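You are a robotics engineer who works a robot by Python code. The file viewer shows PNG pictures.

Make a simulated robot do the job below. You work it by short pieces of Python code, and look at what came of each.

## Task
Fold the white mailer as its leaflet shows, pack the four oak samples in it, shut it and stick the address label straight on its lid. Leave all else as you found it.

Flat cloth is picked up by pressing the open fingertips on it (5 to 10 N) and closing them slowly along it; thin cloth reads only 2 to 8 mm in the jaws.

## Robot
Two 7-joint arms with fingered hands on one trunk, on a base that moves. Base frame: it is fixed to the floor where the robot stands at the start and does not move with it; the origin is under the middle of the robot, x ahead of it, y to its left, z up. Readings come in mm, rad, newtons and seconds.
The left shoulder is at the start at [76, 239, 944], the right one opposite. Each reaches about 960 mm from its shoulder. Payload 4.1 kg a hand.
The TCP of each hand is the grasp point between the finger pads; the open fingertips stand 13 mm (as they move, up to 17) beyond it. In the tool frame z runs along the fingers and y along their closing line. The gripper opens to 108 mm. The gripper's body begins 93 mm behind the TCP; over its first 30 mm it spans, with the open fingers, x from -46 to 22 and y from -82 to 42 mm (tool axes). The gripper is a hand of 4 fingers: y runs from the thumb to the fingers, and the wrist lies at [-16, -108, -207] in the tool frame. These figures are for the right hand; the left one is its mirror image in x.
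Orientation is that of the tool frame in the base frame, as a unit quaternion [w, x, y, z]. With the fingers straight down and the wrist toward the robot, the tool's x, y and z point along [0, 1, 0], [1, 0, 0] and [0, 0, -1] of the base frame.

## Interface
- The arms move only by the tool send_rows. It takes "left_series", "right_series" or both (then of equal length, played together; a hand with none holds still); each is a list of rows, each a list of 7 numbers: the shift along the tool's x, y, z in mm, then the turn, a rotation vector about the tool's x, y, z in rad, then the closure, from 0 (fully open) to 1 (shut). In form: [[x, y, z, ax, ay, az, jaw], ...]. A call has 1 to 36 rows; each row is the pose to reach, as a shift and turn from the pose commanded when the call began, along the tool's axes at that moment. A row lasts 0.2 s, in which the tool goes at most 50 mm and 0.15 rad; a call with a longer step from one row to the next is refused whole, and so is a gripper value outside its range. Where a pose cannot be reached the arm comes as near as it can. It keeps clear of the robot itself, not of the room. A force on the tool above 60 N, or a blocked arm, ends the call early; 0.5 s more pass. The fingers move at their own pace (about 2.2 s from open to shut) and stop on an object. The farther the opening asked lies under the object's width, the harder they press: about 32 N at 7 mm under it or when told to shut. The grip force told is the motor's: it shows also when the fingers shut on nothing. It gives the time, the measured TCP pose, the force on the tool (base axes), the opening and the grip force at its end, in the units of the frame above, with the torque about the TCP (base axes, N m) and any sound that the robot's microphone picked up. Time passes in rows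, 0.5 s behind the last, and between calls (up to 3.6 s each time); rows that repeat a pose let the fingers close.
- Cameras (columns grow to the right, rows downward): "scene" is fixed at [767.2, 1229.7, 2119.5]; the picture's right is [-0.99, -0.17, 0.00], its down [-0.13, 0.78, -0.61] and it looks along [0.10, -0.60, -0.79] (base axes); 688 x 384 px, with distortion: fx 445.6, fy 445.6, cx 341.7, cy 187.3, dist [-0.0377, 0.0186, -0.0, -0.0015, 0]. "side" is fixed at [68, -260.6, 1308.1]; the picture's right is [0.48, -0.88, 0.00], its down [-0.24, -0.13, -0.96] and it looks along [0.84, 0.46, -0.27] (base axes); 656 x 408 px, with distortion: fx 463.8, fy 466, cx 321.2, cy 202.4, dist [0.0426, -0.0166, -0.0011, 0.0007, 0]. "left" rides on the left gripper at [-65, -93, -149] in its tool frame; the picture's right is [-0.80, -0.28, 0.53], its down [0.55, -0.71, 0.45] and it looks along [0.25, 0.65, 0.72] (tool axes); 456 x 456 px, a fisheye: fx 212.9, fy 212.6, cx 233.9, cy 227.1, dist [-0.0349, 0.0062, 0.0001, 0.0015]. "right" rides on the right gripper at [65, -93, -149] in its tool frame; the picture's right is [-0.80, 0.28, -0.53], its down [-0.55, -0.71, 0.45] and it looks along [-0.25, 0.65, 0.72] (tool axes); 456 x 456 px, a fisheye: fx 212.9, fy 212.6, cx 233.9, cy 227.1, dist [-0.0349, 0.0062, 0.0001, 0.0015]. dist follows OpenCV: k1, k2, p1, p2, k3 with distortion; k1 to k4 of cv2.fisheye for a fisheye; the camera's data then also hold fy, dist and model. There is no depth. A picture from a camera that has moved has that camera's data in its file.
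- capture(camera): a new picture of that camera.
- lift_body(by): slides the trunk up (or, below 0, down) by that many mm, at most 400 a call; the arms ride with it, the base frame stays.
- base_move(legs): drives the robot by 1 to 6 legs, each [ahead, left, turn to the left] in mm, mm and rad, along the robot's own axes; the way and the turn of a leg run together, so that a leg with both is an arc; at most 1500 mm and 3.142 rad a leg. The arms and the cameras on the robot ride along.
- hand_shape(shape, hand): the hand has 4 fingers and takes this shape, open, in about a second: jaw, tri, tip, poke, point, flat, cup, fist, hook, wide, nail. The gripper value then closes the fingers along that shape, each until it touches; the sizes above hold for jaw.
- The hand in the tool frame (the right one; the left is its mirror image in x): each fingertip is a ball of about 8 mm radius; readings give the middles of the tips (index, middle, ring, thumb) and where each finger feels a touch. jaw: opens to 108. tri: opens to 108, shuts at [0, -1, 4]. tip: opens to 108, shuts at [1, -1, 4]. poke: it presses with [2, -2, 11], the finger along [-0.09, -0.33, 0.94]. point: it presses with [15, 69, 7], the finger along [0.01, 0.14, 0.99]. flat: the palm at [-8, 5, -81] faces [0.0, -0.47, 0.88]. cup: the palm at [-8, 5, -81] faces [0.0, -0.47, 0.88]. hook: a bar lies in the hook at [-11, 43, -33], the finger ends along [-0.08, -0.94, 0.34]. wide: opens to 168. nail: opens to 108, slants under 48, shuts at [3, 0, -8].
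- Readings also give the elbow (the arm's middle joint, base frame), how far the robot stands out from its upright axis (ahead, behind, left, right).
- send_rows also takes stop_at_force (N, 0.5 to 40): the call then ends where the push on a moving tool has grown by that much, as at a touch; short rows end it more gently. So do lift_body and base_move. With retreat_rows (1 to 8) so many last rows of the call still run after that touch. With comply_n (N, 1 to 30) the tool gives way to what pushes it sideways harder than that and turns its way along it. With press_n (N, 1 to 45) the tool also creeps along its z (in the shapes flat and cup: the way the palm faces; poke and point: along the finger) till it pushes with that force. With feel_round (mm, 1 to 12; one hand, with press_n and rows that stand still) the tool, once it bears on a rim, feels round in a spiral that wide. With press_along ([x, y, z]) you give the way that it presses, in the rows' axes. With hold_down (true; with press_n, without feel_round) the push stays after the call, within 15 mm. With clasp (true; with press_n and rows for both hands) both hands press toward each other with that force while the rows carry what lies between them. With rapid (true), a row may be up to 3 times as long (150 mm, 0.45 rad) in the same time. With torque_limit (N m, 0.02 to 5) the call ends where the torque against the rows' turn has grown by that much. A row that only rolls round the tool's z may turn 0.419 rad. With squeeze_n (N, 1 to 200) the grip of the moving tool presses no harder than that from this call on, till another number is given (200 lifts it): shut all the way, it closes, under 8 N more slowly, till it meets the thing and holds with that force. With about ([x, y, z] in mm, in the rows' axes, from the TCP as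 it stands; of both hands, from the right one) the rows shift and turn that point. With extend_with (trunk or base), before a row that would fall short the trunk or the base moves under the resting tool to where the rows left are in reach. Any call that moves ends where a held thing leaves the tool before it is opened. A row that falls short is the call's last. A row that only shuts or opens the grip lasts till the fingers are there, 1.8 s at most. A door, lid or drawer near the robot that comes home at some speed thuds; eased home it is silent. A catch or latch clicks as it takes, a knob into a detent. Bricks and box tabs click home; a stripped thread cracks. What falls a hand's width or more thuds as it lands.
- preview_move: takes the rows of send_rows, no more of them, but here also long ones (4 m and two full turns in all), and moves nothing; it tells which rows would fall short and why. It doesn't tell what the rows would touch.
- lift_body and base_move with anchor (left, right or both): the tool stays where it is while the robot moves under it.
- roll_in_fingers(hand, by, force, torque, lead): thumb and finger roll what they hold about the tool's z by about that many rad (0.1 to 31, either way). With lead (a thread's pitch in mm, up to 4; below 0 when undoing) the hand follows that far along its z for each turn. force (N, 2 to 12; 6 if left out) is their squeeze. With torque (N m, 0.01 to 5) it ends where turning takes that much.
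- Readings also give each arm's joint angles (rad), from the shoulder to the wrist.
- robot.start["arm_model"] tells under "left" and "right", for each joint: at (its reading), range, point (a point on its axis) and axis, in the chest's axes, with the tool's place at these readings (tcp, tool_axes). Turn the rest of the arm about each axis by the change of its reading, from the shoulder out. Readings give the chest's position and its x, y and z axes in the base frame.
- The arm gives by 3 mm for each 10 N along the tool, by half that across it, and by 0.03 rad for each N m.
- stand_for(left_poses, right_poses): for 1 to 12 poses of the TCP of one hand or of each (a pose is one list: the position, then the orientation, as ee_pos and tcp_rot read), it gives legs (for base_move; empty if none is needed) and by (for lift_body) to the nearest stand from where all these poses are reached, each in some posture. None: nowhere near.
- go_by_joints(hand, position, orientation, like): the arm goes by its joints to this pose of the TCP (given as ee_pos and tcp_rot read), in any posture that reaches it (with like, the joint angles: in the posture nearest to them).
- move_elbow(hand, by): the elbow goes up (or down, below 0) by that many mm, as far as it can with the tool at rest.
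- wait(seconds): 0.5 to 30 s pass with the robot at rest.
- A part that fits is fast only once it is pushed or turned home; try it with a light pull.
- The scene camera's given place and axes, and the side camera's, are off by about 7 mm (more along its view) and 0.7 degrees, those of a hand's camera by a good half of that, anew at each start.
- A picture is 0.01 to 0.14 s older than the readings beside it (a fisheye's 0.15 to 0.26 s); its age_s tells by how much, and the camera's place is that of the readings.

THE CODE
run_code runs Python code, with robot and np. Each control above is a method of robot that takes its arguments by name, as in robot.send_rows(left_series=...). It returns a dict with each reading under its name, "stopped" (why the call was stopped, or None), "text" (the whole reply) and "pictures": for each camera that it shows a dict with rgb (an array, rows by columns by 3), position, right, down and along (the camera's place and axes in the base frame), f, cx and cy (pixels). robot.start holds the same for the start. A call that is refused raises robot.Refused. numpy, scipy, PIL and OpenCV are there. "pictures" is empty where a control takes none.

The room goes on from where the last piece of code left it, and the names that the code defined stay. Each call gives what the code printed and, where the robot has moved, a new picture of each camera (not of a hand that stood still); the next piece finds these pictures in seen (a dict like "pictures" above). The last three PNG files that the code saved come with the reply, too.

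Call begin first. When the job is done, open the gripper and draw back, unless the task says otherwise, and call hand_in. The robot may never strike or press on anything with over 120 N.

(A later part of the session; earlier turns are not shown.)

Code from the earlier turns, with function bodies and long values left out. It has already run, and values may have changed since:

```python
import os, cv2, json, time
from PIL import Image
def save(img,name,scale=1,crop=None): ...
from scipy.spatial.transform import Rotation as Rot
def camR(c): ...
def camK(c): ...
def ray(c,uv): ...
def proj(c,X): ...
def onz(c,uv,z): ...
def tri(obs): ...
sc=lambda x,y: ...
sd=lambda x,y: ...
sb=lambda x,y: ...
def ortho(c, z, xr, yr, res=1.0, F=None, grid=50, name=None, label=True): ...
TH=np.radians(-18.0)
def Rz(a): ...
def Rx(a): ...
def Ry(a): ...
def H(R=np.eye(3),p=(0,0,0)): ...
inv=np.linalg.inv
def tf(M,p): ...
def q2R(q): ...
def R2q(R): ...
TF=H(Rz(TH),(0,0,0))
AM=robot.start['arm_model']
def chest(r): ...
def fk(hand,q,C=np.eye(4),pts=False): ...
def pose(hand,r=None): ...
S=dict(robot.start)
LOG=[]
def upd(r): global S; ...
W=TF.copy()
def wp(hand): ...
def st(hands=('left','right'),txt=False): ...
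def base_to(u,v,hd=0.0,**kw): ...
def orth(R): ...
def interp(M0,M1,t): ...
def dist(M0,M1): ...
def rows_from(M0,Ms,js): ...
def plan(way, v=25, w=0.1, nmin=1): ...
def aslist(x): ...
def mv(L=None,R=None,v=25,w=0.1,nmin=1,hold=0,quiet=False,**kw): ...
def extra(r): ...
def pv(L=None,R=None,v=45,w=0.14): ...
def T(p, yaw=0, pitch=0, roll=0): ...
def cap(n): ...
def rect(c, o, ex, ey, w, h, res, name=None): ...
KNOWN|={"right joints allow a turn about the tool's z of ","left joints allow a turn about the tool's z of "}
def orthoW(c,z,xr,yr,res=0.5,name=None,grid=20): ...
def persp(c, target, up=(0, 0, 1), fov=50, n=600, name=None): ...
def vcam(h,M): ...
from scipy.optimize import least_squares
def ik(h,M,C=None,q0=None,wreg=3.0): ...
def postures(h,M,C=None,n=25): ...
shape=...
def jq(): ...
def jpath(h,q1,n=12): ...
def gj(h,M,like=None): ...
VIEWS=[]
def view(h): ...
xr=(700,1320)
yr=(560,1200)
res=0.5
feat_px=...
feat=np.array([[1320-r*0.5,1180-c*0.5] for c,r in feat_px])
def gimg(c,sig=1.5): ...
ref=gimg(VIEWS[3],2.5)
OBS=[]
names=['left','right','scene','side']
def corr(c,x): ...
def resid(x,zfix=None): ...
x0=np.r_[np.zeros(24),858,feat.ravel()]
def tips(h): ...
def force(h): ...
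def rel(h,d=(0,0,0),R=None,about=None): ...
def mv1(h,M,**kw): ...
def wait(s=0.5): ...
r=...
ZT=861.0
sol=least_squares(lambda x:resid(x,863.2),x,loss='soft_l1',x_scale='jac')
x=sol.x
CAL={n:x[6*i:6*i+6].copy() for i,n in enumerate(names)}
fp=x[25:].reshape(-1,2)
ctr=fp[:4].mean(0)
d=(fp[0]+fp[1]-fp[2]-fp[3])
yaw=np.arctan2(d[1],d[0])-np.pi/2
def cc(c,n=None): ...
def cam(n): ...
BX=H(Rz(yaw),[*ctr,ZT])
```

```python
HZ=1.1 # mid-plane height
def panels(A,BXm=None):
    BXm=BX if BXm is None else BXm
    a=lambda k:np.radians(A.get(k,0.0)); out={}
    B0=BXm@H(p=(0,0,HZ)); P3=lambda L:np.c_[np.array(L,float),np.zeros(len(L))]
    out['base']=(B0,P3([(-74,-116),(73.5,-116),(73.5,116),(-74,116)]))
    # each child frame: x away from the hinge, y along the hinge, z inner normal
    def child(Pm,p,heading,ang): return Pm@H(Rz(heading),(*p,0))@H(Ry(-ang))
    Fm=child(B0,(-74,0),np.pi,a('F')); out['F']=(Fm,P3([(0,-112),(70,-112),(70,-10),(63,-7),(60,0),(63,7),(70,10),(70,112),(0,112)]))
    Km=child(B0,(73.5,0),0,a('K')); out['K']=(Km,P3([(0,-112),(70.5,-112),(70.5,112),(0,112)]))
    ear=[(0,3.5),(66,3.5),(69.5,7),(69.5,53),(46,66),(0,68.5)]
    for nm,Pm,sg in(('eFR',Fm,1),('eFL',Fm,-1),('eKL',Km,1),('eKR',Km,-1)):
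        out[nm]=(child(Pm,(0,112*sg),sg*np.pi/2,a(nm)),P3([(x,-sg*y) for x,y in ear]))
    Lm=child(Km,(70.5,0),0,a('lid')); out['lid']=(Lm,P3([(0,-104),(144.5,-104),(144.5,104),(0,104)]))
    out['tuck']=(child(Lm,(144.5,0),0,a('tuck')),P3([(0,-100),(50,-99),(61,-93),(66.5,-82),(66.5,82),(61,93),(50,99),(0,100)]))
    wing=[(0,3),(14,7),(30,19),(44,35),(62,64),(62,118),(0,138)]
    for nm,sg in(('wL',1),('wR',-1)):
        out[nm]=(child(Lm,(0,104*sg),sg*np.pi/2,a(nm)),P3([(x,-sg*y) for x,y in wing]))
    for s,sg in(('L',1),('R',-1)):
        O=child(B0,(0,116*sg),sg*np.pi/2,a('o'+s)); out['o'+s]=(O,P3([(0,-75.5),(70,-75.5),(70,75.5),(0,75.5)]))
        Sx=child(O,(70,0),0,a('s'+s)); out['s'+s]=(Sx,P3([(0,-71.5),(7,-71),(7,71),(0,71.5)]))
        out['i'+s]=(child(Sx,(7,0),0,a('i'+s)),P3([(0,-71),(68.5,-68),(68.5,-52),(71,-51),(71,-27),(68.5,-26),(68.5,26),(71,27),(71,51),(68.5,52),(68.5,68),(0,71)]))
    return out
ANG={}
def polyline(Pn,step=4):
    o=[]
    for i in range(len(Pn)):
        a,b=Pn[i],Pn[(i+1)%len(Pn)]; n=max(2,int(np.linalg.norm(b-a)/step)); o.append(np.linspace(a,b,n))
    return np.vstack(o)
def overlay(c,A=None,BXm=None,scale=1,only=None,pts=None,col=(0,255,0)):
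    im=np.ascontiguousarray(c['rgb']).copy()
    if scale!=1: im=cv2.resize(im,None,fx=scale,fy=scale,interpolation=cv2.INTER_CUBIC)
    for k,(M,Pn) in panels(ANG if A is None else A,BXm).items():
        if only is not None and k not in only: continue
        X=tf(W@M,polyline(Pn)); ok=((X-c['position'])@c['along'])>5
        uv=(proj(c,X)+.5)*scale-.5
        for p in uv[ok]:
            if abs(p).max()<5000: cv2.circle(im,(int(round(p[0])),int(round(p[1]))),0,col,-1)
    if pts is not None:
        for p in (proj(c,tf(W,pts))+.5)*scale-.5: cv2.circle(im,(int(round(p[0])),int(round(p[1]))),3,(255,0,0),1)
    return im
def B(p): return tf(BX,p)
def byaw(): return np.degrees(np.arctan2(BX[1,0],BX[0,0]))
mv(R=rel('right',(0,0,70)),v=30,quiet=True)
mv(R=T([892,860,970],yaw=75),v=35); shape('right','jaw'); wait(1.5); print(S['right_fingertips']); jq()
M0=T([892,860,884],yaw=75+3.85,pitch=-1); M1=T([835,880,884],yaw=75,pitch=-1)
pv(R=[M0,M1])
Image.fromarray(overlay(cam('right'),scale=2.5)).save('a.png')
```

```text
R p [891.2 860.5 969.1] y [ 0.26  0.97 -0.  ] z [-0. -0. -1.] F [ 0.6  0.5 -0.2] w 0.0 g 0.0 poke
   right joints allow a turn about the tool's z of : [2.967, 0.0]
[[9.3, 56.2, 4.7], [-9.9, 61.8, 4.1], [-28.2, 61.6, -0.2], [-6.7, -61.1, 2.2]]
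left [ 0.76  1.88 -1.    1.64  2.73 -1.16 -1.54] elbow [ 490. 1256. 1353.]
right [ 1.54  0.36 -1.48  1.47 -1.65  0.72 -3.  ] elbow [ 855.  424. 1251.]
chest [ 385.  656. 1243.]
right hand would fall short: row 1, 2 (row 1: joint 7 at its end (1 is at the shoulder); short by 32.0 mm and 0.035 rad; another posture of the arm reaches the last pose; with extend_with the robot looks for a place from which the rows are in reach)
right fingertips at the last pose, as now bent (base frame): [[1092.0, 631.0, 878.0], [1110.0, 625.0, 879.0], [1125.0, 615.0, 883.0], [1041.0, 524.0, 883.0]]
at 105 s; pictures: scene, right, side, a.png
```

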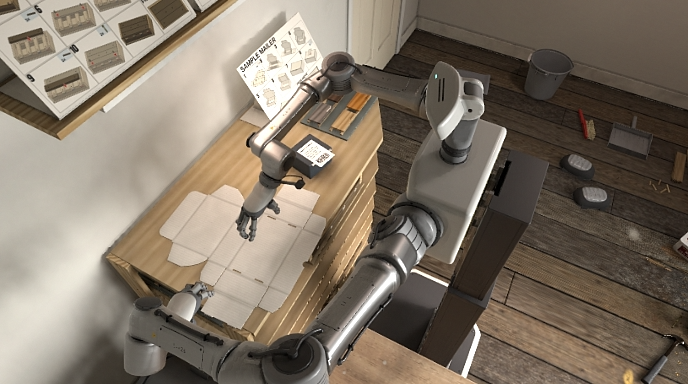

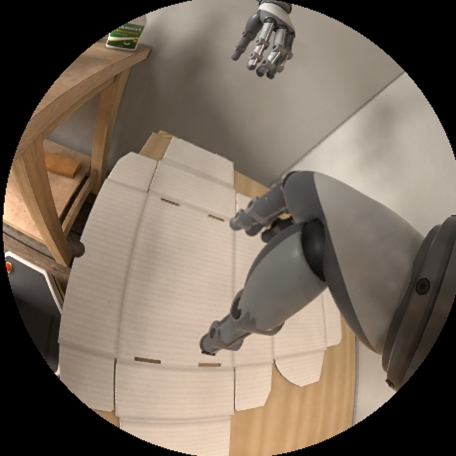

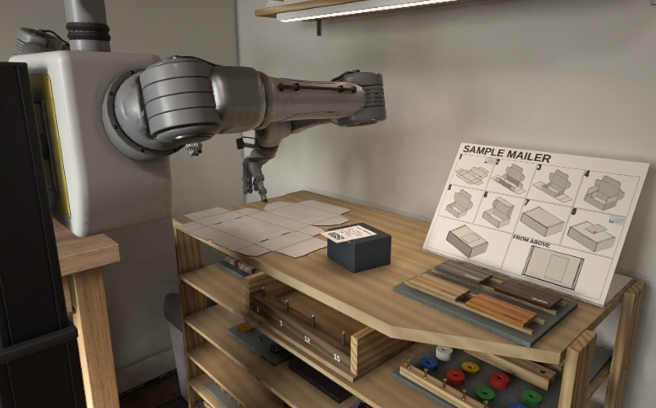

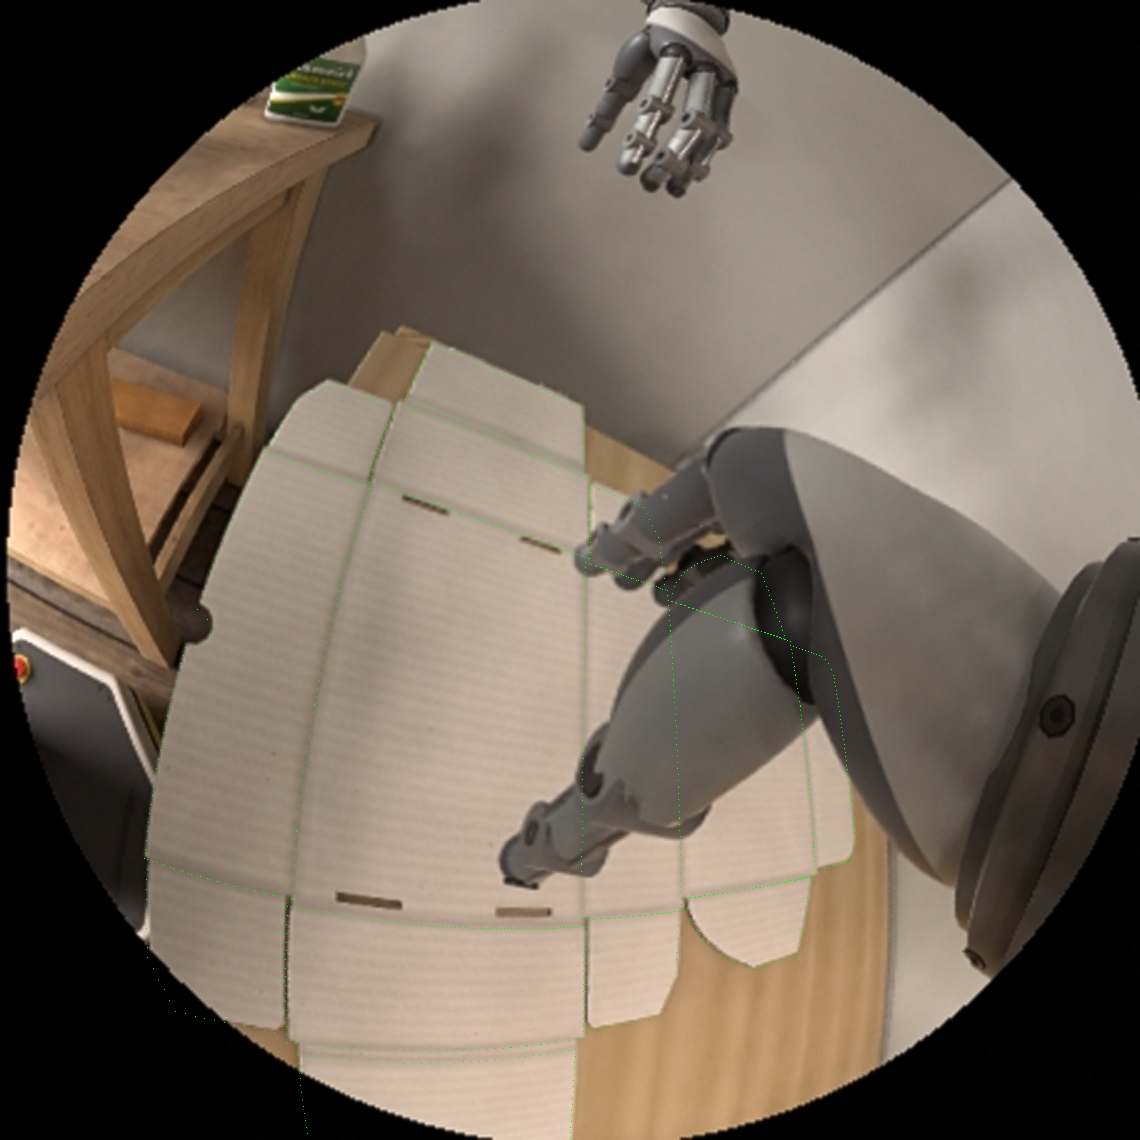

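```python
mv(R=T([880,800,1080],yaw=65),v=35); 
MR=T([880,780,1100],yaw=75)
qR=ik('right',MR,q0=[1.2,0.7,-1.3,2.1,1.1,-1.0,0.2])[0]; print(qR); jpath('right',qR,7)
try: gj('right',MR,qR)
except robot.Refused as e: print('refused',e)
jq()
pv(R=[M0,M1])
```

```text
R p [ 882.3  799.5 1082.1] y [0.42 0.91 0.  ] z [ 0.  0. -1.] F [-0.2  0.5 -0.6] w 104.8 g 0.0 jaw
   right joints allow a turn about the tool's z of : [6.283, -0.175]
  off target right 3.2 0.006
[ 1.494  0.617 -1.195  2.109  1.298 -1.049  0.559]
0.0 tcp [ 881.  799. 1082.] wrist [ 849.  694. 1288.] elbow [ 846.  367. 1344.]
0.17 tcp [ 771.  879. 1189.] wrist [ 831.  692. 1316.] elbow [ 847.  361. 1331.]
0.33 tcp [ 778.  915. 1325.] wrist [ 830.  688. 1340.] elbow [ 848.  355. 1319.]
0.5 tcp [ 875.  912. 1382.] wrist [ 841.  682. 1354.] elbow [ 849.  349. 1307.]
0.67 tcp [ 963.  883. 1322.] wrist [ 857.  677. 1352.] elbow [ 849.  342. 1294.]
0.83 tcp [ 965.  839. 1201.] wrist [ 868.  674. 1335.] elbow [ 848.  336. 1282.]
1.0 tcp [ 880.  780. 1100.] wrist [ 868.  671. 1307.] elbow [ 847.  330. 1270.]
R p [ 880.3  780.  1099.9] y [0.26 0.97 0.  ] z [ 0.  0. -1.] F [ 0.1 -0.3 -0.3] w 104.8 g 0.0 jaw
left [ 0.77  1.88 -1.    1.63  2.73 -1.17 -1.54] elbow [ 491. 1258. 1354.]
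right [ 1.49  0.62 -1.19  2.12  1.3  -1.06  0.56] elbow [ 845.  328. 1270.]
chest [ 384.  655. 1238.]
every row is in reach
right fingertips at the last pose, as now bent (base frame): [[1089.0, 630.0, 878.0], [1107.0, 625.0, 879.0], [1122.0, 615.0, 883.0], [1038.0, 524.0, 883.0]]
at 110 s; pictures: scene, right, side
```

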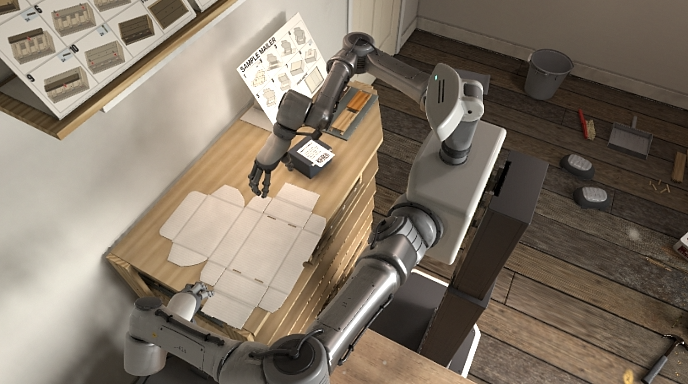

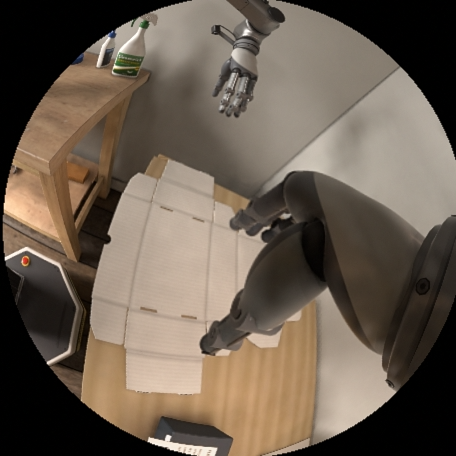

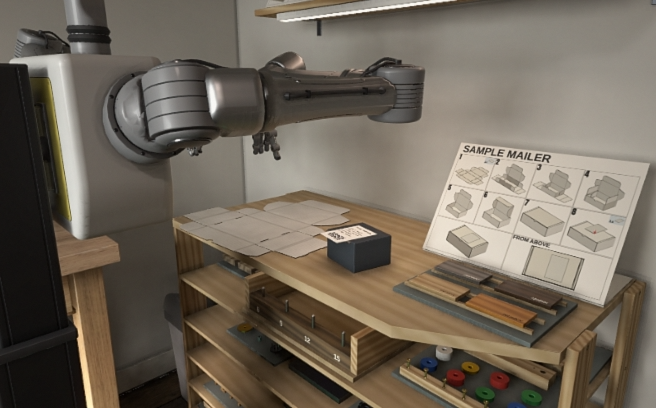

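```python
def TB(p,yaw=0,pitch=0,roll=0): return BX@T(p,yaw,pitch,roll)
def touchinfo(h):
    t=LOG[-1].get(h+'_touch'); return t
mv(R=TB([35,-20,60],85,-1),v=35,quiet=True)
mv(R=TB([35,-20,24],85,-1),v=15)
r=mv(R=TB([35,-20,8],85,-1),v=1.5,stop_at_force=3)
r=mv(R=wp('right'),nmin=6,press_n=8)
G=inv(BX)@wp('right')
BXt=H(np.eye(3),[840,880,ZT])
r=mv(R=BXt@G,v=4,press_n=8,hold_down=True)
BX=wp('right')@inv(G); print(BX[:3,3],byaw()); BX=H(Rz(np.radians(byaw())),[*BX[:2,3],ZT])
Image.fromarray(overlay(cam('right'),scale=2.5)).save('a.png')
```

```text
R p [929.9 861.7 885.7] y [ 0.02  1.   -0.02] z [ 0.   -0.02 -1.  ] F [ 0.1  1.  -0.2] w 104.8 g 0.1 jaw
   right joints allow a turn about the tool's z of : [2.793, -1.222]
R p [927.3 861.6 876.5] y [ 0.02  1.   -0.01] z [ 0.   -0.01 -1.  ] F [-0.8  0.2  1.3] w 104.7 g 0.0 jaw
STOPPED: stopped in row 10 (right hand): the force on the tool changed by as much as was asked; the commanded pose now lies on the row's line, as far along as the tool got
   right_touch : [None, [-11.4, 63.6, 13.2], None, None]
   right joints allow a turn about the tool's z of : [2.793, -1.222]
   stopped in row 10 (right hand) : the force on the tool changed by as much as was asked; the commanded pose now lies on the row's line, as far along as the tool got
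  off target right 7.6 0.005
R p [928.1 861.4 875.4] y [0.02 1.   0.  ] z [ 0.01  0.   -1.  ] F [-1.  -1.1  8.7] w 103.3 g 0.1 jaw
   left_mean force : [0.1, -0.09, 0.13]
   right_mean force : [-0.64, -0.76, 5.99]
   right_touch : [None, [-10.6, 63.8, 11.5], None, None]
   right joints allow a turn about the tool's z of : [2.793, -1.222]
R p [876.  860.8 875.2] y [0.1 1.  0. ] z [ 0.01  0.   -1.  ] F [2.4 1.3 9.3] w 102.9 g 0.0 jaw
   right_still pressing with : 8
   right_touch : [None, [-8.0, 62.4, 12.0], None, None]
   right joints allow a turn about the tool's z of : [2.793, -1.92]
[841.628 881.272 860.614] -0.4623294036517753
at 121 s; pictures: scene, right, side, a.png
```

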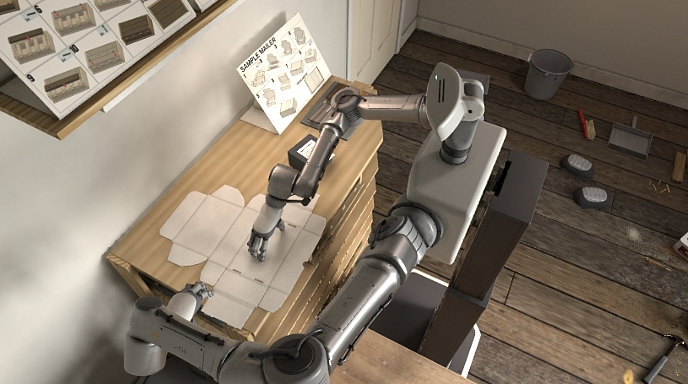

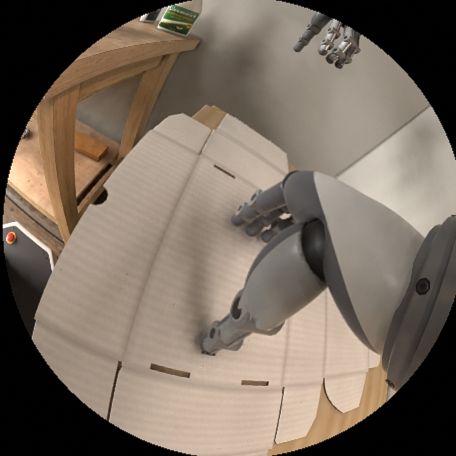

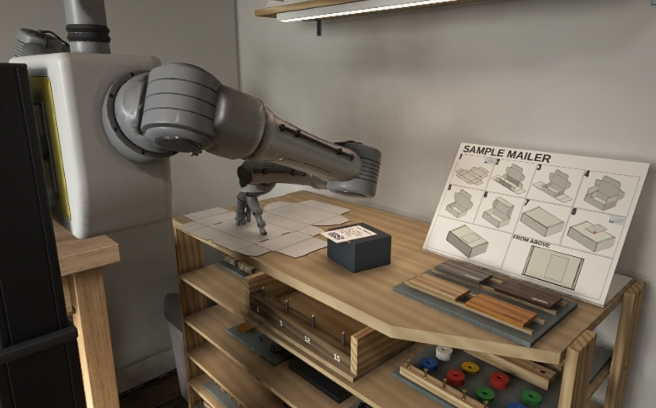

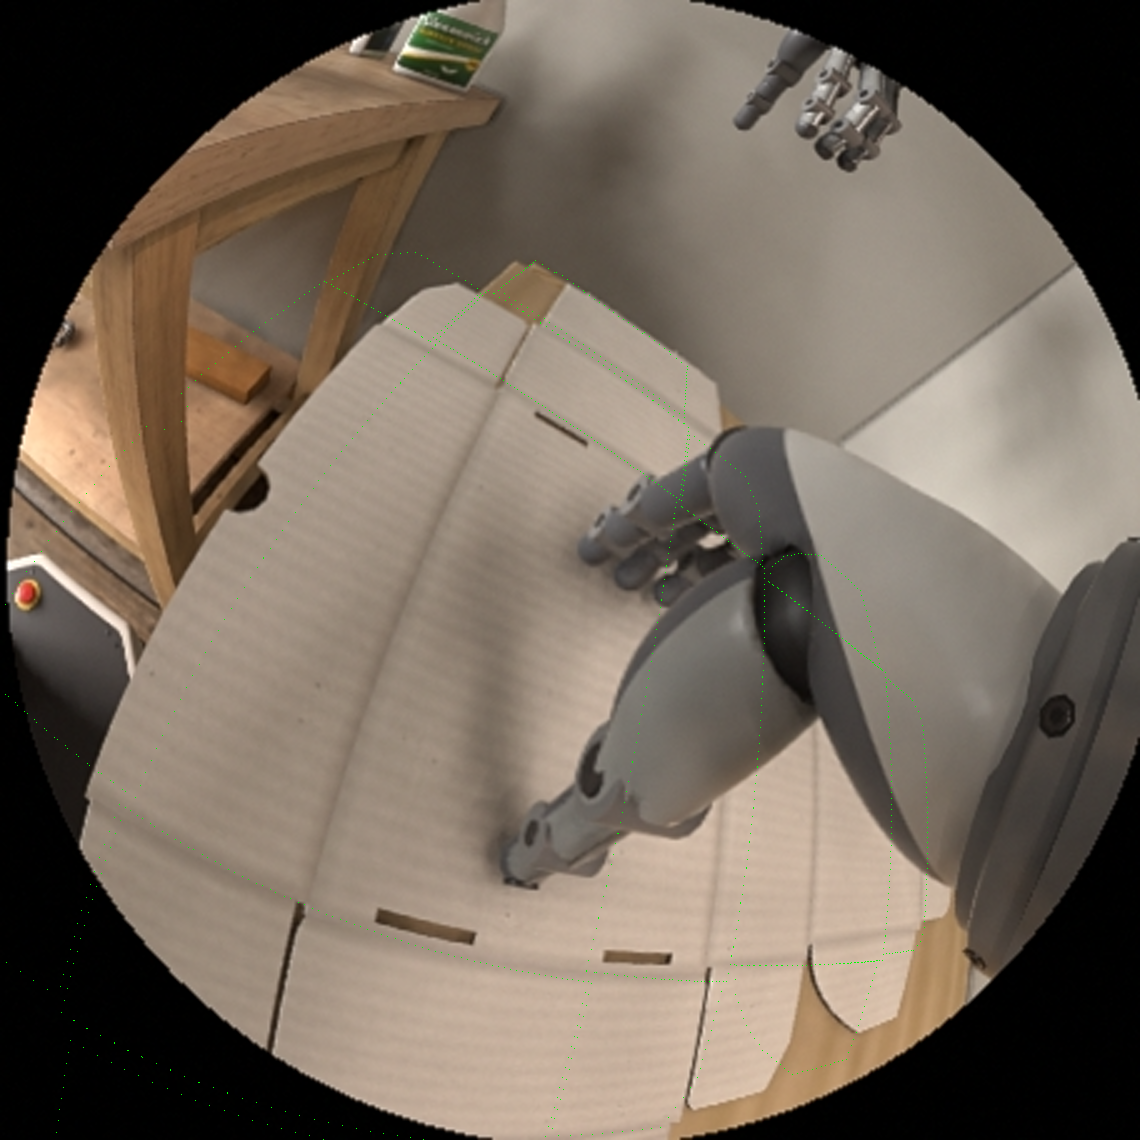

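```python
def extra(r):
    for k,v in r.items():
        if k not in KNOWN and 'joints allow' not in k and not k.startswith('stopped'): print('  ',k,':',v)
BX=H(Rz(yaw),[*ctr,ZT])
mv(R=TB([30,0,50],85,0),v=15,quiet=True)
shape('right','wide'); wait(2); t=np.array(S['right_fingertips']); print(t)
pit=-np.degrees(np.arctan2(t[3,2]-t[1,2],t[1,1]-t[3,1])); print(pit)
M=TB([30,-3,0],85,pit); M[2,3]+=ZT+2+8+8-tf(M,t)[:,2].min()
mv(R=M,v=15)
r=mv(R=rel('right',(0,0,-14)),v=1.5,stop_at_force=3)
r=mv(R=wp('right'),nmin=8,press_n=10); print(S['right_fingertips'])
```

```text
[[  8.6  91.  -18.3]
 [-10.1  92.3 -19.2]
 [-27.8  91.7 -23.4]
 [-11.1 -90.3 -16.2]]
-0.9412479493791667
R p [920.1 877.5 862.2] y [ 0.01  1.   -0.02] z [-0.01 -0.02 -1.  ] F [ 0.2 -0.5  0.2] w 168.3 g 0.0 wide
R p [922.6 878.4 853.8] y [ 0.02  1.   -0.01] z [-0.   -0.01 -1.  ] F [-1.4 -0.1  0.8] w 168.4 g 0.0 wide
STOPPED: stopped in row 8 (right hand): the force on the tool changed by as much as was asked; the commanded pose now lies on the row's line, as far along as the tool got
   right_touch : [None, [-11.0, 96.6, -11.0], None, [-10.7, -89.6, -8.8]]
  off target right 6.2 0.008
R p [922.2 878.4 852.9] y [ 0.02  1.   -0.01] z [ 0.   -0.01 -1.  ] F [ 1.  -1.7 10.7] w 168.4 g 0.0 wide
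   left_mean force : [0.08, -0.08, -0.04]
   right_mean force : [0.42, -0.56, 8.86]
   right_touch : [None, [-11.0, 95.5, -10.2], None, [-9.8, -91.5, -10.7]]
[[8.6, 91.0, -18.3], [-10.1, 92.3, -19.2], [-27.8, 91.7, -23.4], [-10.6, -90.6, -17.3]]
at 130 s; pictures: scene, right, side
```

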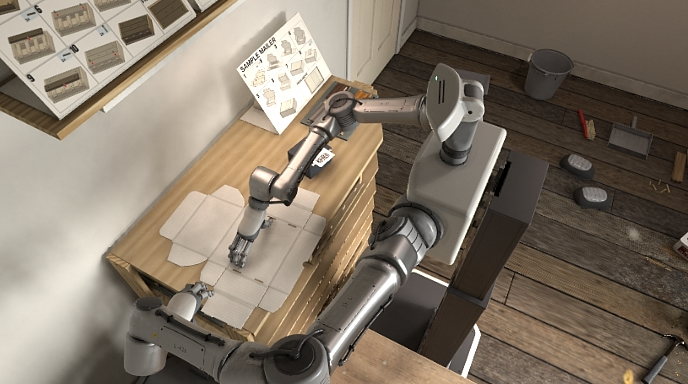

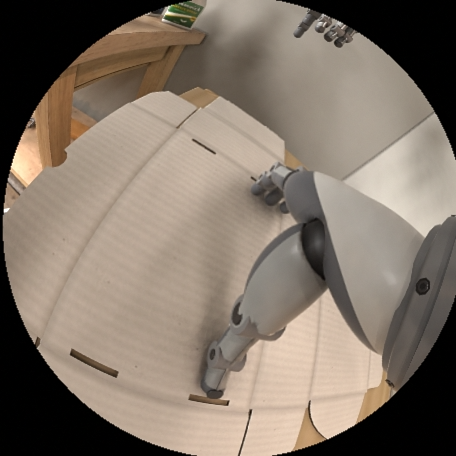

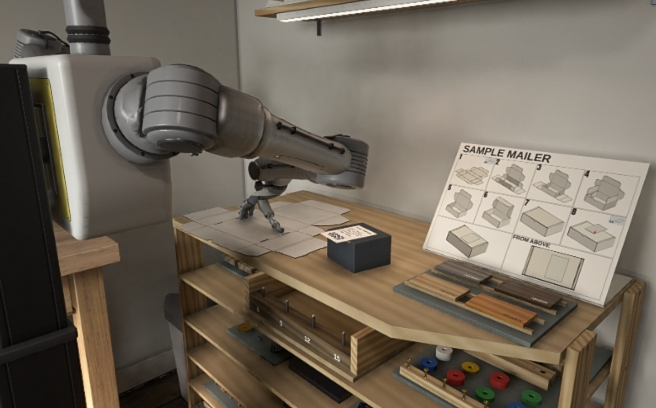

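```python
from scipy.optimize import minimize
from scipy.ndimage import map_coordinates, gaussian_filter
def bands(c,z,xr,yr,res,F,chan=2):
    im=ortho(c,z,xr,yr,res,F=F,grid=0).astype(np.float32)
    lum=im.mean(2); g=np.log(im[...,chan]+8)
    xs=np.arange(xr[1],xr[0],-res); ys=np.arange(yr[1],yr[0],-res)
    ok=(lum>0.62*np.percentile(lum,85)).astype(np.uint8)
    ok=cv2.morphologyEx(ok,cv2.MORPH_CLOSE,np.ones((9,9),np.uint8)); ok=cv2.erode(ok,np.ones((13,13),np.uint8)).astype(np.float32)
    hp=gaussian_filter(g,1.2/res)-gaussian_filter(g,5/res)
    return hp,ok
BX0=BX.copy()
REFhp,_=bands(cc(VIEWS[3]),2.2,(-130,130),(-170,170),1.0,W@BX0)
def locate(cs,rng=12,region=(-80,80,-120,120),verbose=True,arng=4):
    global BX
    if not isinstance(cs,list): cs=[cs]
    gx,gy=np.meshgrid(np.arange(region[0],region[1],2.0),np.arange(region[2],region[3],1.5),indexing='ij'); gx=gx.ravel(); gy=gy.ravel()
    t=map_coordinates(REFhp,[130-gx,170-gy],order=1)
    keep=np.abs(t)>0.012; keep|=(np.arange(len(t))%7==0); gx,gy,t=gx[keep],gy[keep],t[keep]
    ims=[bands(c,2.2,(-200,200),(-240,240),1.0,W@BX) for c in cs]
    def score(p):
        cs_,sn=np.cos(np.radians(p[2])),np.sin(np.radians(p[2])); X=cs_*gx-sn*gy+p[0]; Y=sn*gx+cs_*gy+p[1]; s=0
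        for hp,ok in ims:
            a=map_coordinates(hp,[200-X,240-Y],order=1); m=map_coordinates(ok,[200-X,240-Y],order=1)
            s+=(a*t*m).sum()/np.sqrt((a*a*m).sum()*(t*t).sum()+1e-9)
        return -s/len(ims)
    G=[(a,b,c_) for a in np.arange(-rng,rng+1,3) for b in np.arange(-rng,rng+1,3) for c_ in np.arange(-arng,arng+.1,2)]
    sc_=np.array([score(p) for p in G]); best=None
    for i in np.argsort(sc_)[:3]:
        r=minimize(score,G[i],method='Nelder-Mead',options=dict(xatol=.05,fatol=1e-5,initial_simplex=np.array(G[i])+np.r_[np.zeros((1,3)),np.diag([1.5,1.5,1])]))
        if best is None or r.fun<best.fun: best=r
    p=best.x; BX=BX@H(Rz(np.radians(p[2])),(p[0],p[1],0))
    if verbose: print('locate shift',p.round(1),'score',round(-best.fun,2),'-> BX',BX[:2,3].round(1),round(byaw(),2))
locate(cam('right'))
G=inv(BX)@wp('right')
r=mv(R=BXt@G,v=4,press_n=10,hold_down=True)
c=cam('right')
BX=interp(BX,BXt,0.7); locate(c,rng=30)
Image.fromarray(overlay(c,scale=2.5)).save('a.png')
```

```text
locate shift [0.2 0.4 0.1] score 0.68 -> BX [892.4 879.6] 3.95
R p [871.  876.7 853.5] y [ 0.09  1.   -0.01] z [ 0.   -0.01 -1.  ] F [ 3.3 -0.6 10.3] w 167.2 g 0.1 wide
   right_still pressing with : 10
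   right_touch : [None, [-9.4, 96.1, -11.2], None, [-9.7, -89.8, -9.9]]
locate shift [28.4 -0.4  2. ] score 0.73 -> BX [884.2 880.1] 3.17
at 133 s; pictures: scene, right, side, a.png
```

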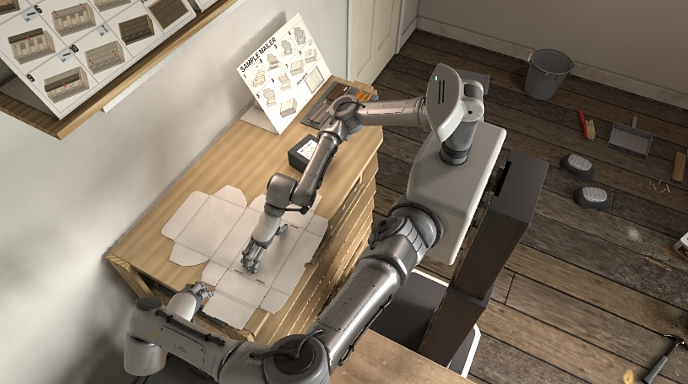

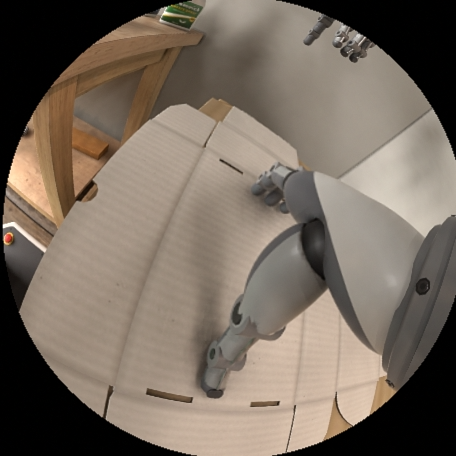

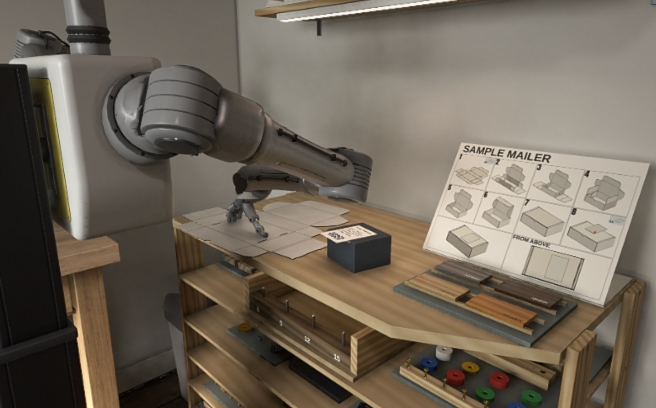

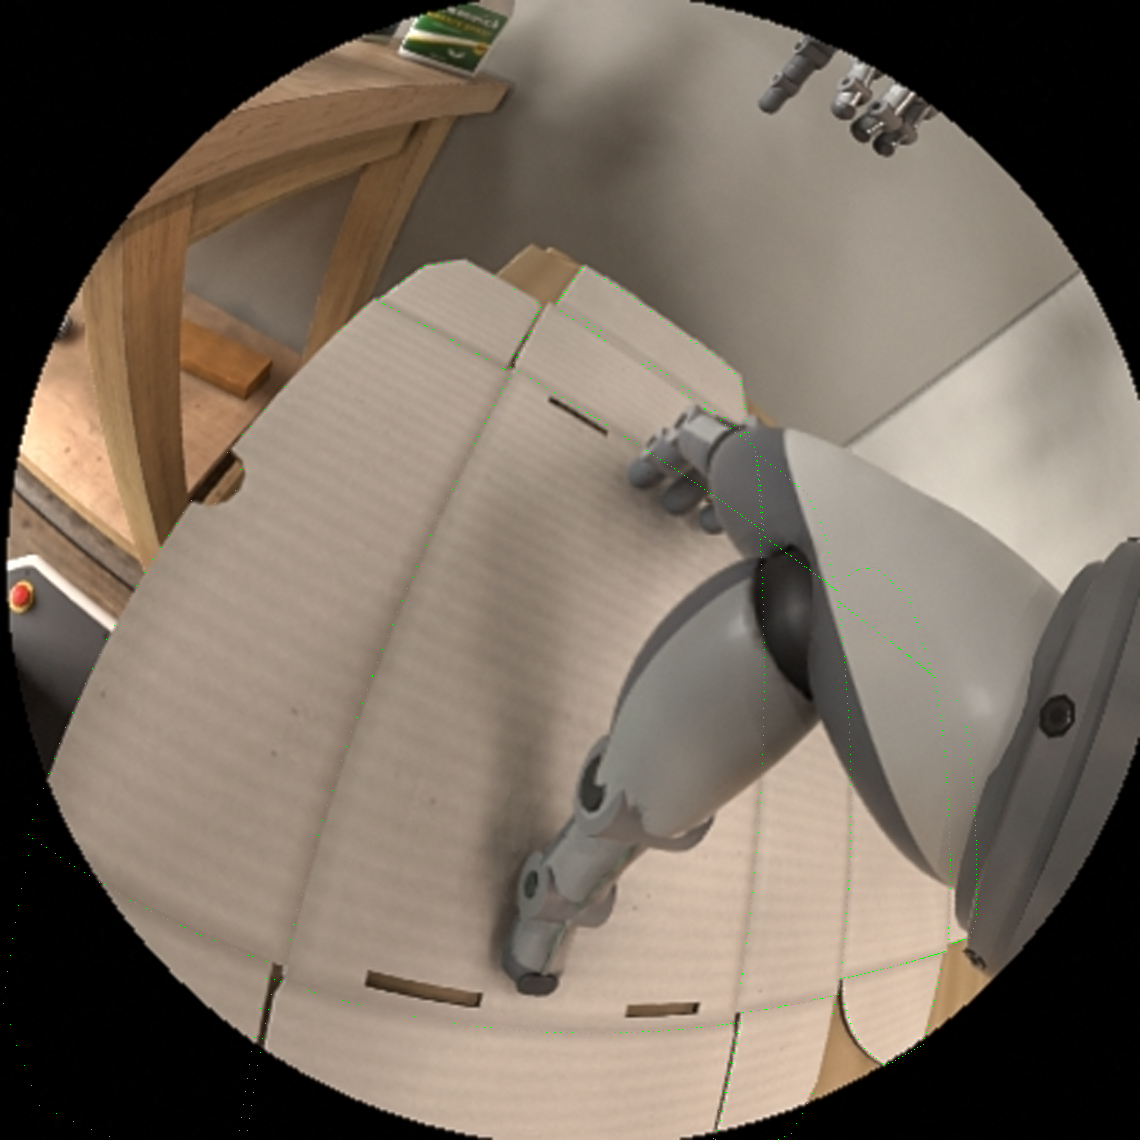

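```python
mv(R=rel('right',(0,0,20)),v=10,quiet=True)
t=np.array(S['right_fingertips'])
M=TB([40,80,0],85,8); M[2,3]+=ZT+2+8+6-tf(M,t)[:,2].min()
mv(R=[H(M[:3,:3],M[:3,3]+[0,0,10]),M],v=15)
r=mv(R=rel('right',(0,0,-14)),v=1.5,stop_at_force=3)
r=mv(R=wp('right'),nmin=5,press_n=6); print(tips('right'))
r=mv(R=rel('right',(-20,0,0)),v=4,press_n=6)
c=cam('right'); BX=BX@H(p=(-10,0,0)); locate(c,rng=15)
```

```text
R p [920.6 960.5 874.4] y [0.03 0.99 0.14] z [ 0.    0.14 -0.99] F [-0.4  0.6  0. ] w 165.2 g 0.2 wide
R p [919.3 962.3 865.6] y [0.03 0.99 0.13] z [ 0.    0.13 -0.99] F [-0.6  0.2  0.8] w 167.7 g 0.1 wide
STOPPED: stopped in row 9 (right hand): the force on the tool changed by as much as was asked; the commanded pose now lies on the row's line, as far along as the tool got
   right_touch : [None, None, None, [-11.7, -91.5, -8.7]]
  off target right 5.6 0.01
R p [920.9 961.2 863.9] y [0.03 0.99 0.13] z [ 0.    0.13 -0.99] F [-1.1  0.8  5. ] w 167.7 g 0.0 wide
   left_mean force : [-0.09, -0.08, 0.23]
   right_mean force : [-0.39, -0.08, 3.41]
   right_touch : [None, None, None, [-9.6, -91.3, -10.3]]
  off target right 2.6 0.008
[[ 914.997 1049.429  893.491]
 [ 932.177 1048.535  894.056]
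 [ 951.38  1048.379  898.654]
 [ 929.494  867.447  868.993]]
R p [901.8 962.3 864.5] y [0.02 0.99 0.13] z [ 0.01  0.13 -0.99] F [ 1.9 -0.   6.6] w 167.7 g 0.0 wide
   right_touch : [None, None, None, [-9.6, -91.8, -10.9]]
locate shift [ 6.8  0.3 -0.4] score 0.65 -> BX [880.9 880.2] 2.81
at 141 s; pictures: scene, right, side
```

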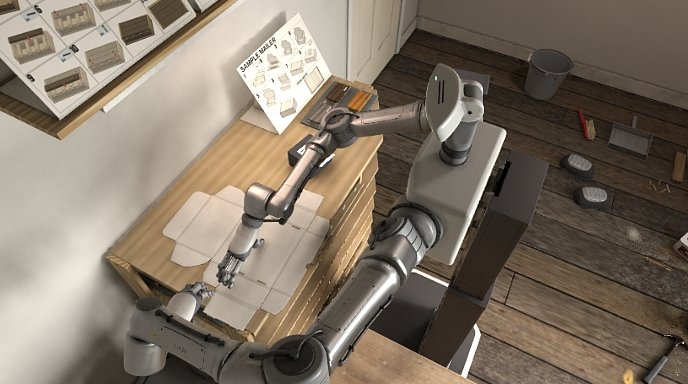

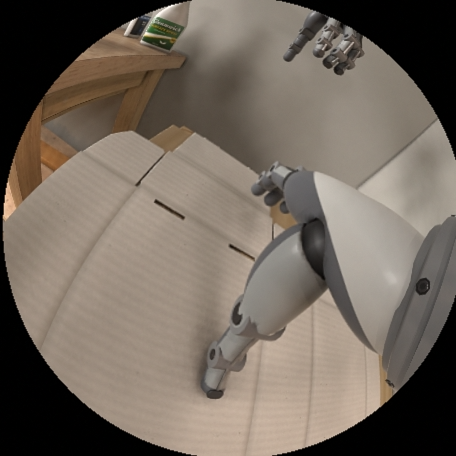

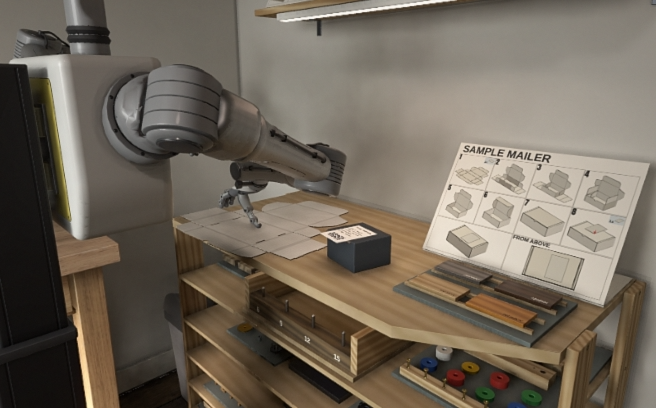

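```python
def rod(ax,a):
    x,y,z=ax; c,s=np.cos(a),np.sin(a); C=1-c
    return np.array([[c+x*x*C,x*y*C-z*s,x*z*C+y*s],[y*x*C+z*s,c+y*y*C,y*z*C-x*s],[z*x*C-y*s,z*y*C+x*s,c+z*z*C]])
KM={}
for h in AM:
    m=AM[h]; ax=np.array(m['axis']); ax/=np.linalg.norm(ax,axis=1)[:,None]
    KM[h]=(np.array(m['point']),ax,np.array(m['at']),H(orth(np.array(m['tool_axes']).T),m['tcp']),np.array(m['range']))
def fk(hand,q,C=np.eye(4),pts=False):
    P_,A_,at,Mt,_=KM[hand]; R=C[:3,:3]; t=C[:3,3]; ps=np.empty((7,3)); axs=np.empty((7,3))
    for i in range(7):
        ps[i]=R@P_[i]+t; axs[i]=R@A_[i]; R=R@rod(A_[i],q[i]-at[i]); t=ps[i]-R@P_[i]
    M=H(R,t)@Mt
    return (M,ps,axs) if pts else M
QN={'left':[0.6,1.4,-0.8,2.0,1.7,-1.0,-0.6],'right':[1.1,0.6,-1.2,2.0,1.1,-1.0,0.1]}
def stance(u,v,hd,z): return H(Rz(TH+np.radians(hd)),tf(TF,[u+7,v,z]))
def chain(h,Ms,C,q0=None):
    q=np.array(S[h+'_joint angles'] if q0 is None else q0); out=[]
    for M in Ms:
        q,e,m,ps=ik(h,M,C,q); out.append((q,e,m,ps))
    return out
def search(Ls,Rs,us=(260,320,380,440),vs=(660,),hds=(0,20),zs=(1150,1250,1350,1420),top=6,q0=None):
    res=[]
    for u in us:
      for v in vs:
        for hd in hds:
          for z in zs:
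            C=stance(u,v,hd,z); ms=[];el=[]
            for h,Ms in(('left',Ls),('right',Rs)):
                if not Ms: continue
                o=chain(h,Ms,C,None if q0 is None else q0[h]); ms.append(min(min(m,abs(q[5]),q[3]-0.3)-e/30 for q,e,m,ps in o)); el.append(min(ps[3][2] for *_,ps in o))
            res.append((min(ms),u,v,hd,z,np.round(ms,2),np.round(el)))
    res.sort(key=lambda r:-r[0])
    for r in res[:top]: print(r[1:])
    return res
def place(R,tip_tool,p):  # pose with tool point tip_tool at p
    return H(R,np.array(p,float)-R@np.array(tip_tool,float))
FLATL=np.array([11.,115,-22])
Ls=[BX@place(T([0,0,0],-15,0)[:3,:3],FLATL,p) for p in([-135,50,-15],[-80,50,55],[-35,50,50])]
Rs=[TB([35,-3,-8],85,-1)]
t0=time.time(); search(Ls,Rs); print(time.time()-t0)
```

```text
(260, 660, 20, 1350, array([0.36, 0.78]), array([1048., 1152.]))
(320, 660, 20, 1350, array([0.23, 0.77]), array([1053., 1139.]))
(260, 660, 20, 1250, array([0.15, 0.88]), array([1025., 1105.]))
(440, 660, 0, 1420, array([-0.1 ,  0.45]), array([1246., 1156.]))
(320, 660, 20, 1250, array([-0.28,  0.83]), array([1028., 1096.]))
(380, 660, 0, 1420, array([-0.86,  0.39]), array([1255., 1185.]))
5.929641962051392
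at 141 s; pictures: none, as the robot has not moved
```

```python
FLATR=np.array([-11.,115,-22])
for yw in (15,30):
    Rs=[BX@place(T([0,0,0],yw,0)[:3,:3],FLATR,p) for p in([-135,30,-15],[-80,30,55],[-35,30,50])]
    Ls=[TB([35,3,-8],-85,-1)]
    search(Ls,Rs,hds=(0,10,20)); print()
```

```text
(260, 660, 0, 1150, array([0.85, 0.4 ]), array([1069., 1112.]))
(320, 660, 20, 1420, array([0.61, 0.38]), array([1196., 1039.]))
(260, 660, 10, 1420, array([0.44, 0.37]), array([1205., 1054.]))
(260, 660, 20, 1350, array([0.36, 0.38]), array([1179.,  972.]))
(260, 660, 10, 1350, array([0.78, 0.36]), array([1156.,  983.]))
(320, 660, 10, 1420, array([0.9 , 0.33]), array([1187., 1044.]))

(320, 660, 20, 1420, array([0.61, 0.54]), array([1196., 1038.]))
(260, 660, 10, 1350, array([0.78, 0.52]), array([1156.,  988.]))
(380, 660, 20, 1420, array([0.83, 0.49]), array([1182., 1036.]))
(320, 660, 10, 1420, array([0.9 , 0.48]), array([1187., 1041.]))
(320, 660, 20, 1350, array([0.78, 0.45]), array([1152.,  967.]))
(320, 660, 10, 1350, array([0.99, 0.45]), array([1153.,  971.]))
at 141 s; pictures: none, as the robot has not moved
```

```python
def two_link(a,b,l1,l2,sign):
    d=b[1:]-a[1:]; L=np.linalg.norm(d); L_=min(L,l1+l2-1e-6); x=(L_*L_+l1*l1-l2*l2)/(2*L_); hh=np.sqrt(max(l1*l1-x*x,0))
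    e=d/L; n=np.array([e[1],-e[0]])*sign; p=a[1:]+e*x*L/L_+n*hh
    return np.array([a[0]+(b[0]-a[0])*0.5,*p])
def seg(a,b,r,nm,step=5,r2=None):
    a=np.array(a,float);b=np.array(b,float); n=max(2,int(np.linalg.norm(b-a)/step)+1)
    return [(p,rr,nm) for p,rr in zip(np.linspace(a,b,n),np.linspace(r,r if r2 is None else r2,n))]
def handmodel(h,tp=None):
    tp=np.array(S[h+'_fingertips'] if tp is None else tp,float).copy(); mir=np.array([-1,1,1]) if h=='left' else np.ones(3)
    tp=tp*mir; o=[]
    for x in(-30,-11,8): o+=seg((x,-50,-132),(x,24,-90),16,'palm',8)
    o+=seg((-16,-55,-137),(-16,-75,-163),36,'wrist',10)+seg((-16,-85,-176),(-16,-108,-207),50,'wrist',10)
    o+=seg((20,-85,-175),(60,-100,-165),9,'cam',8)+[(np.array([69.,-103,-160]),24,'cam')]
    for i,(nm,mc,l1,l2) in enumerate([('idx',(10,28,-84),47,46),('mid',(-10,30,-88),52,47),('ring',(-29,28,-90),50,45)]):
        mc=np.array(mc,float); L=np.linalg.norm(tp[i]-mc)
        k=two_link(mc,tp[i],l1,l2 if L>75 else 38,1)
        o+=seg(mc,k,11,nm)+seg(k,tp[i],10.5,nm,r2=8)
    tb=np.array([2.,-38,-98]); k=two_link(tb,tp[3],48,55,-1)
    o+=seg(tb,k,16,'thumb',r2=12)+seg(k,tp[3],11,'thumb',r2=8)
    return np.array([p for p,_,_ in o])*mir,np.array([r for _,r,_ in o]),np.array([n for *_,n in o])
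def polydist(Pl,poly):
    a=poly[:,:2]; b=np.roll(a,-1,0); p=Pl[:,None,:2]; e=b-a
    t=np.clip(((p-a)*e).sum(2)/(e*e).sum(1),0,1); d=np.linalg.norm(p-a-t[...,None]*e,axis=2).min(1)
    cond=((a[:,1]>p[...,1])!=(b[:,1]>p[...,1]))&(p[...,0]<e[:,0]*(p[...,1]-a[:,1])/np.where(e[:,1]==0,1e-9,e[:,1])+a[:,0])
    d=np.where(cond.sum(1)%2==1,0,d); return np.hypot(d,Pl[:,2])-1.0
def boxdist(Pn,lo,hi): return np.linalg.norm(np.maximum(0,np.maximum(np.array(lo)-Pn,Pn-np.array(hi))),axis=1)
OBST={'table':((763,20,300),(1340,1125,ZT)),'postF':((770,1125,300),(860,1140,ZT)),'postB':((1225,1125,300),(1310,1140,ZT)),'disp':((840,425,ZT),(1015,590,935)),'bench':((-900,971,0),(547,1600,872)),'wall':((1340,-500,0),(1400,2000,2500)),'shelf':((1115,0,1470),(1400,1130,1900)),'leaf':((1130,0,ZT),(1340,430,1125)),'rack':((740,420,700),(900,820,815))}
def clear(h,M,A=None,tp=None,lim=12,other=None,show=True):
    Pn,rr,nm=handmodel(h,tp); Pn=tf(M,Pn); out={}
    def add(k,d):
        for n in set(nm):
            v=(d-rr)[nm==n].min()
            if v<lim: out[str(n)+'-'+k]=round(float(v),1)
    for k,(Mp,poly) in panels(ANG if A is None else A).items(): add(k,polydist(tf(inv(Mp),Pn),poly))
    for k,(lo,hi) in OBST.items(): add(k,boxdist(Pn,lo,hi))
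    if other is not None:
        oh='left' if h=='right' else 'right'; Mo,tpo=other if isinstance(other,tuple) else (other,None)
        Q,rq,nq=handmodel(oh,tpo); Q=tf(Mo,Q); add('OTHER',(np.linalg.norm(Pn[:,None]-Q[None],axis=2)-rq).min(1))
    if show: print(h[0],out)
    return out
mv(R=rel('right',(0,0,60)),v=20,quiet=True)
mv(R=T([800,720,1020],yaw=40),v=35)
r=upd(robot.lift_body(by=150,anchor='both')); st(); 
base_to(320,660,np.radians(10)); st(); jq()
```

```text
R p [ 799.4  719.4 1019.9] y [ 0.76  0.65 -0.  ] z [-0.  0. -1.] F [-0.1 -0.4 -1.1] w 167.7 g 0.0 wide
L p [ 839.6 1198.7 1048.5] y [ 0.33 -0.93  0.18] z [ 0.06 -0.17 -0.98] F [ 0.3 -0.2  0.2] w 103.7 g 0.1 jaw
R p [ 799.2  719.5 1020.2] y [ 0.77  0.64 -0.01] z [-0. -0. -1.] F [ 0.5 -0.   1.3] w 167.7 g 0.1 wide
base uv [319.2 658.4] 0.169 None
L p [ 682.7 1274.5 1049.1] y [ 0.48 -0.86  0.18] z [ 0.09 -0.15 -0.98] F [ 0.7 -0.5 -0.2] w 103.7 g 0.1 jaw
R p [ 723.3  795.1 1020.4] y [ 0.65  0.76 -0.01] z [-0.   -0.01 -1.  ] F [-0.   0.1 -0.6] w 167.7 g 0.1 wide
left [ 0.62  1.68 -1.09  1.53  2.71 -1.01 -1.74] elbow [ 372. 1288. 1431.]
right [ 0.89  0.5  -1.48  2.29  0.29 -1.44  1.24] elbow [ 757.  377. 1180.]
chest [ 325.  661. 1386.]
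at 150 s; pictures: scene, right, left, side
```

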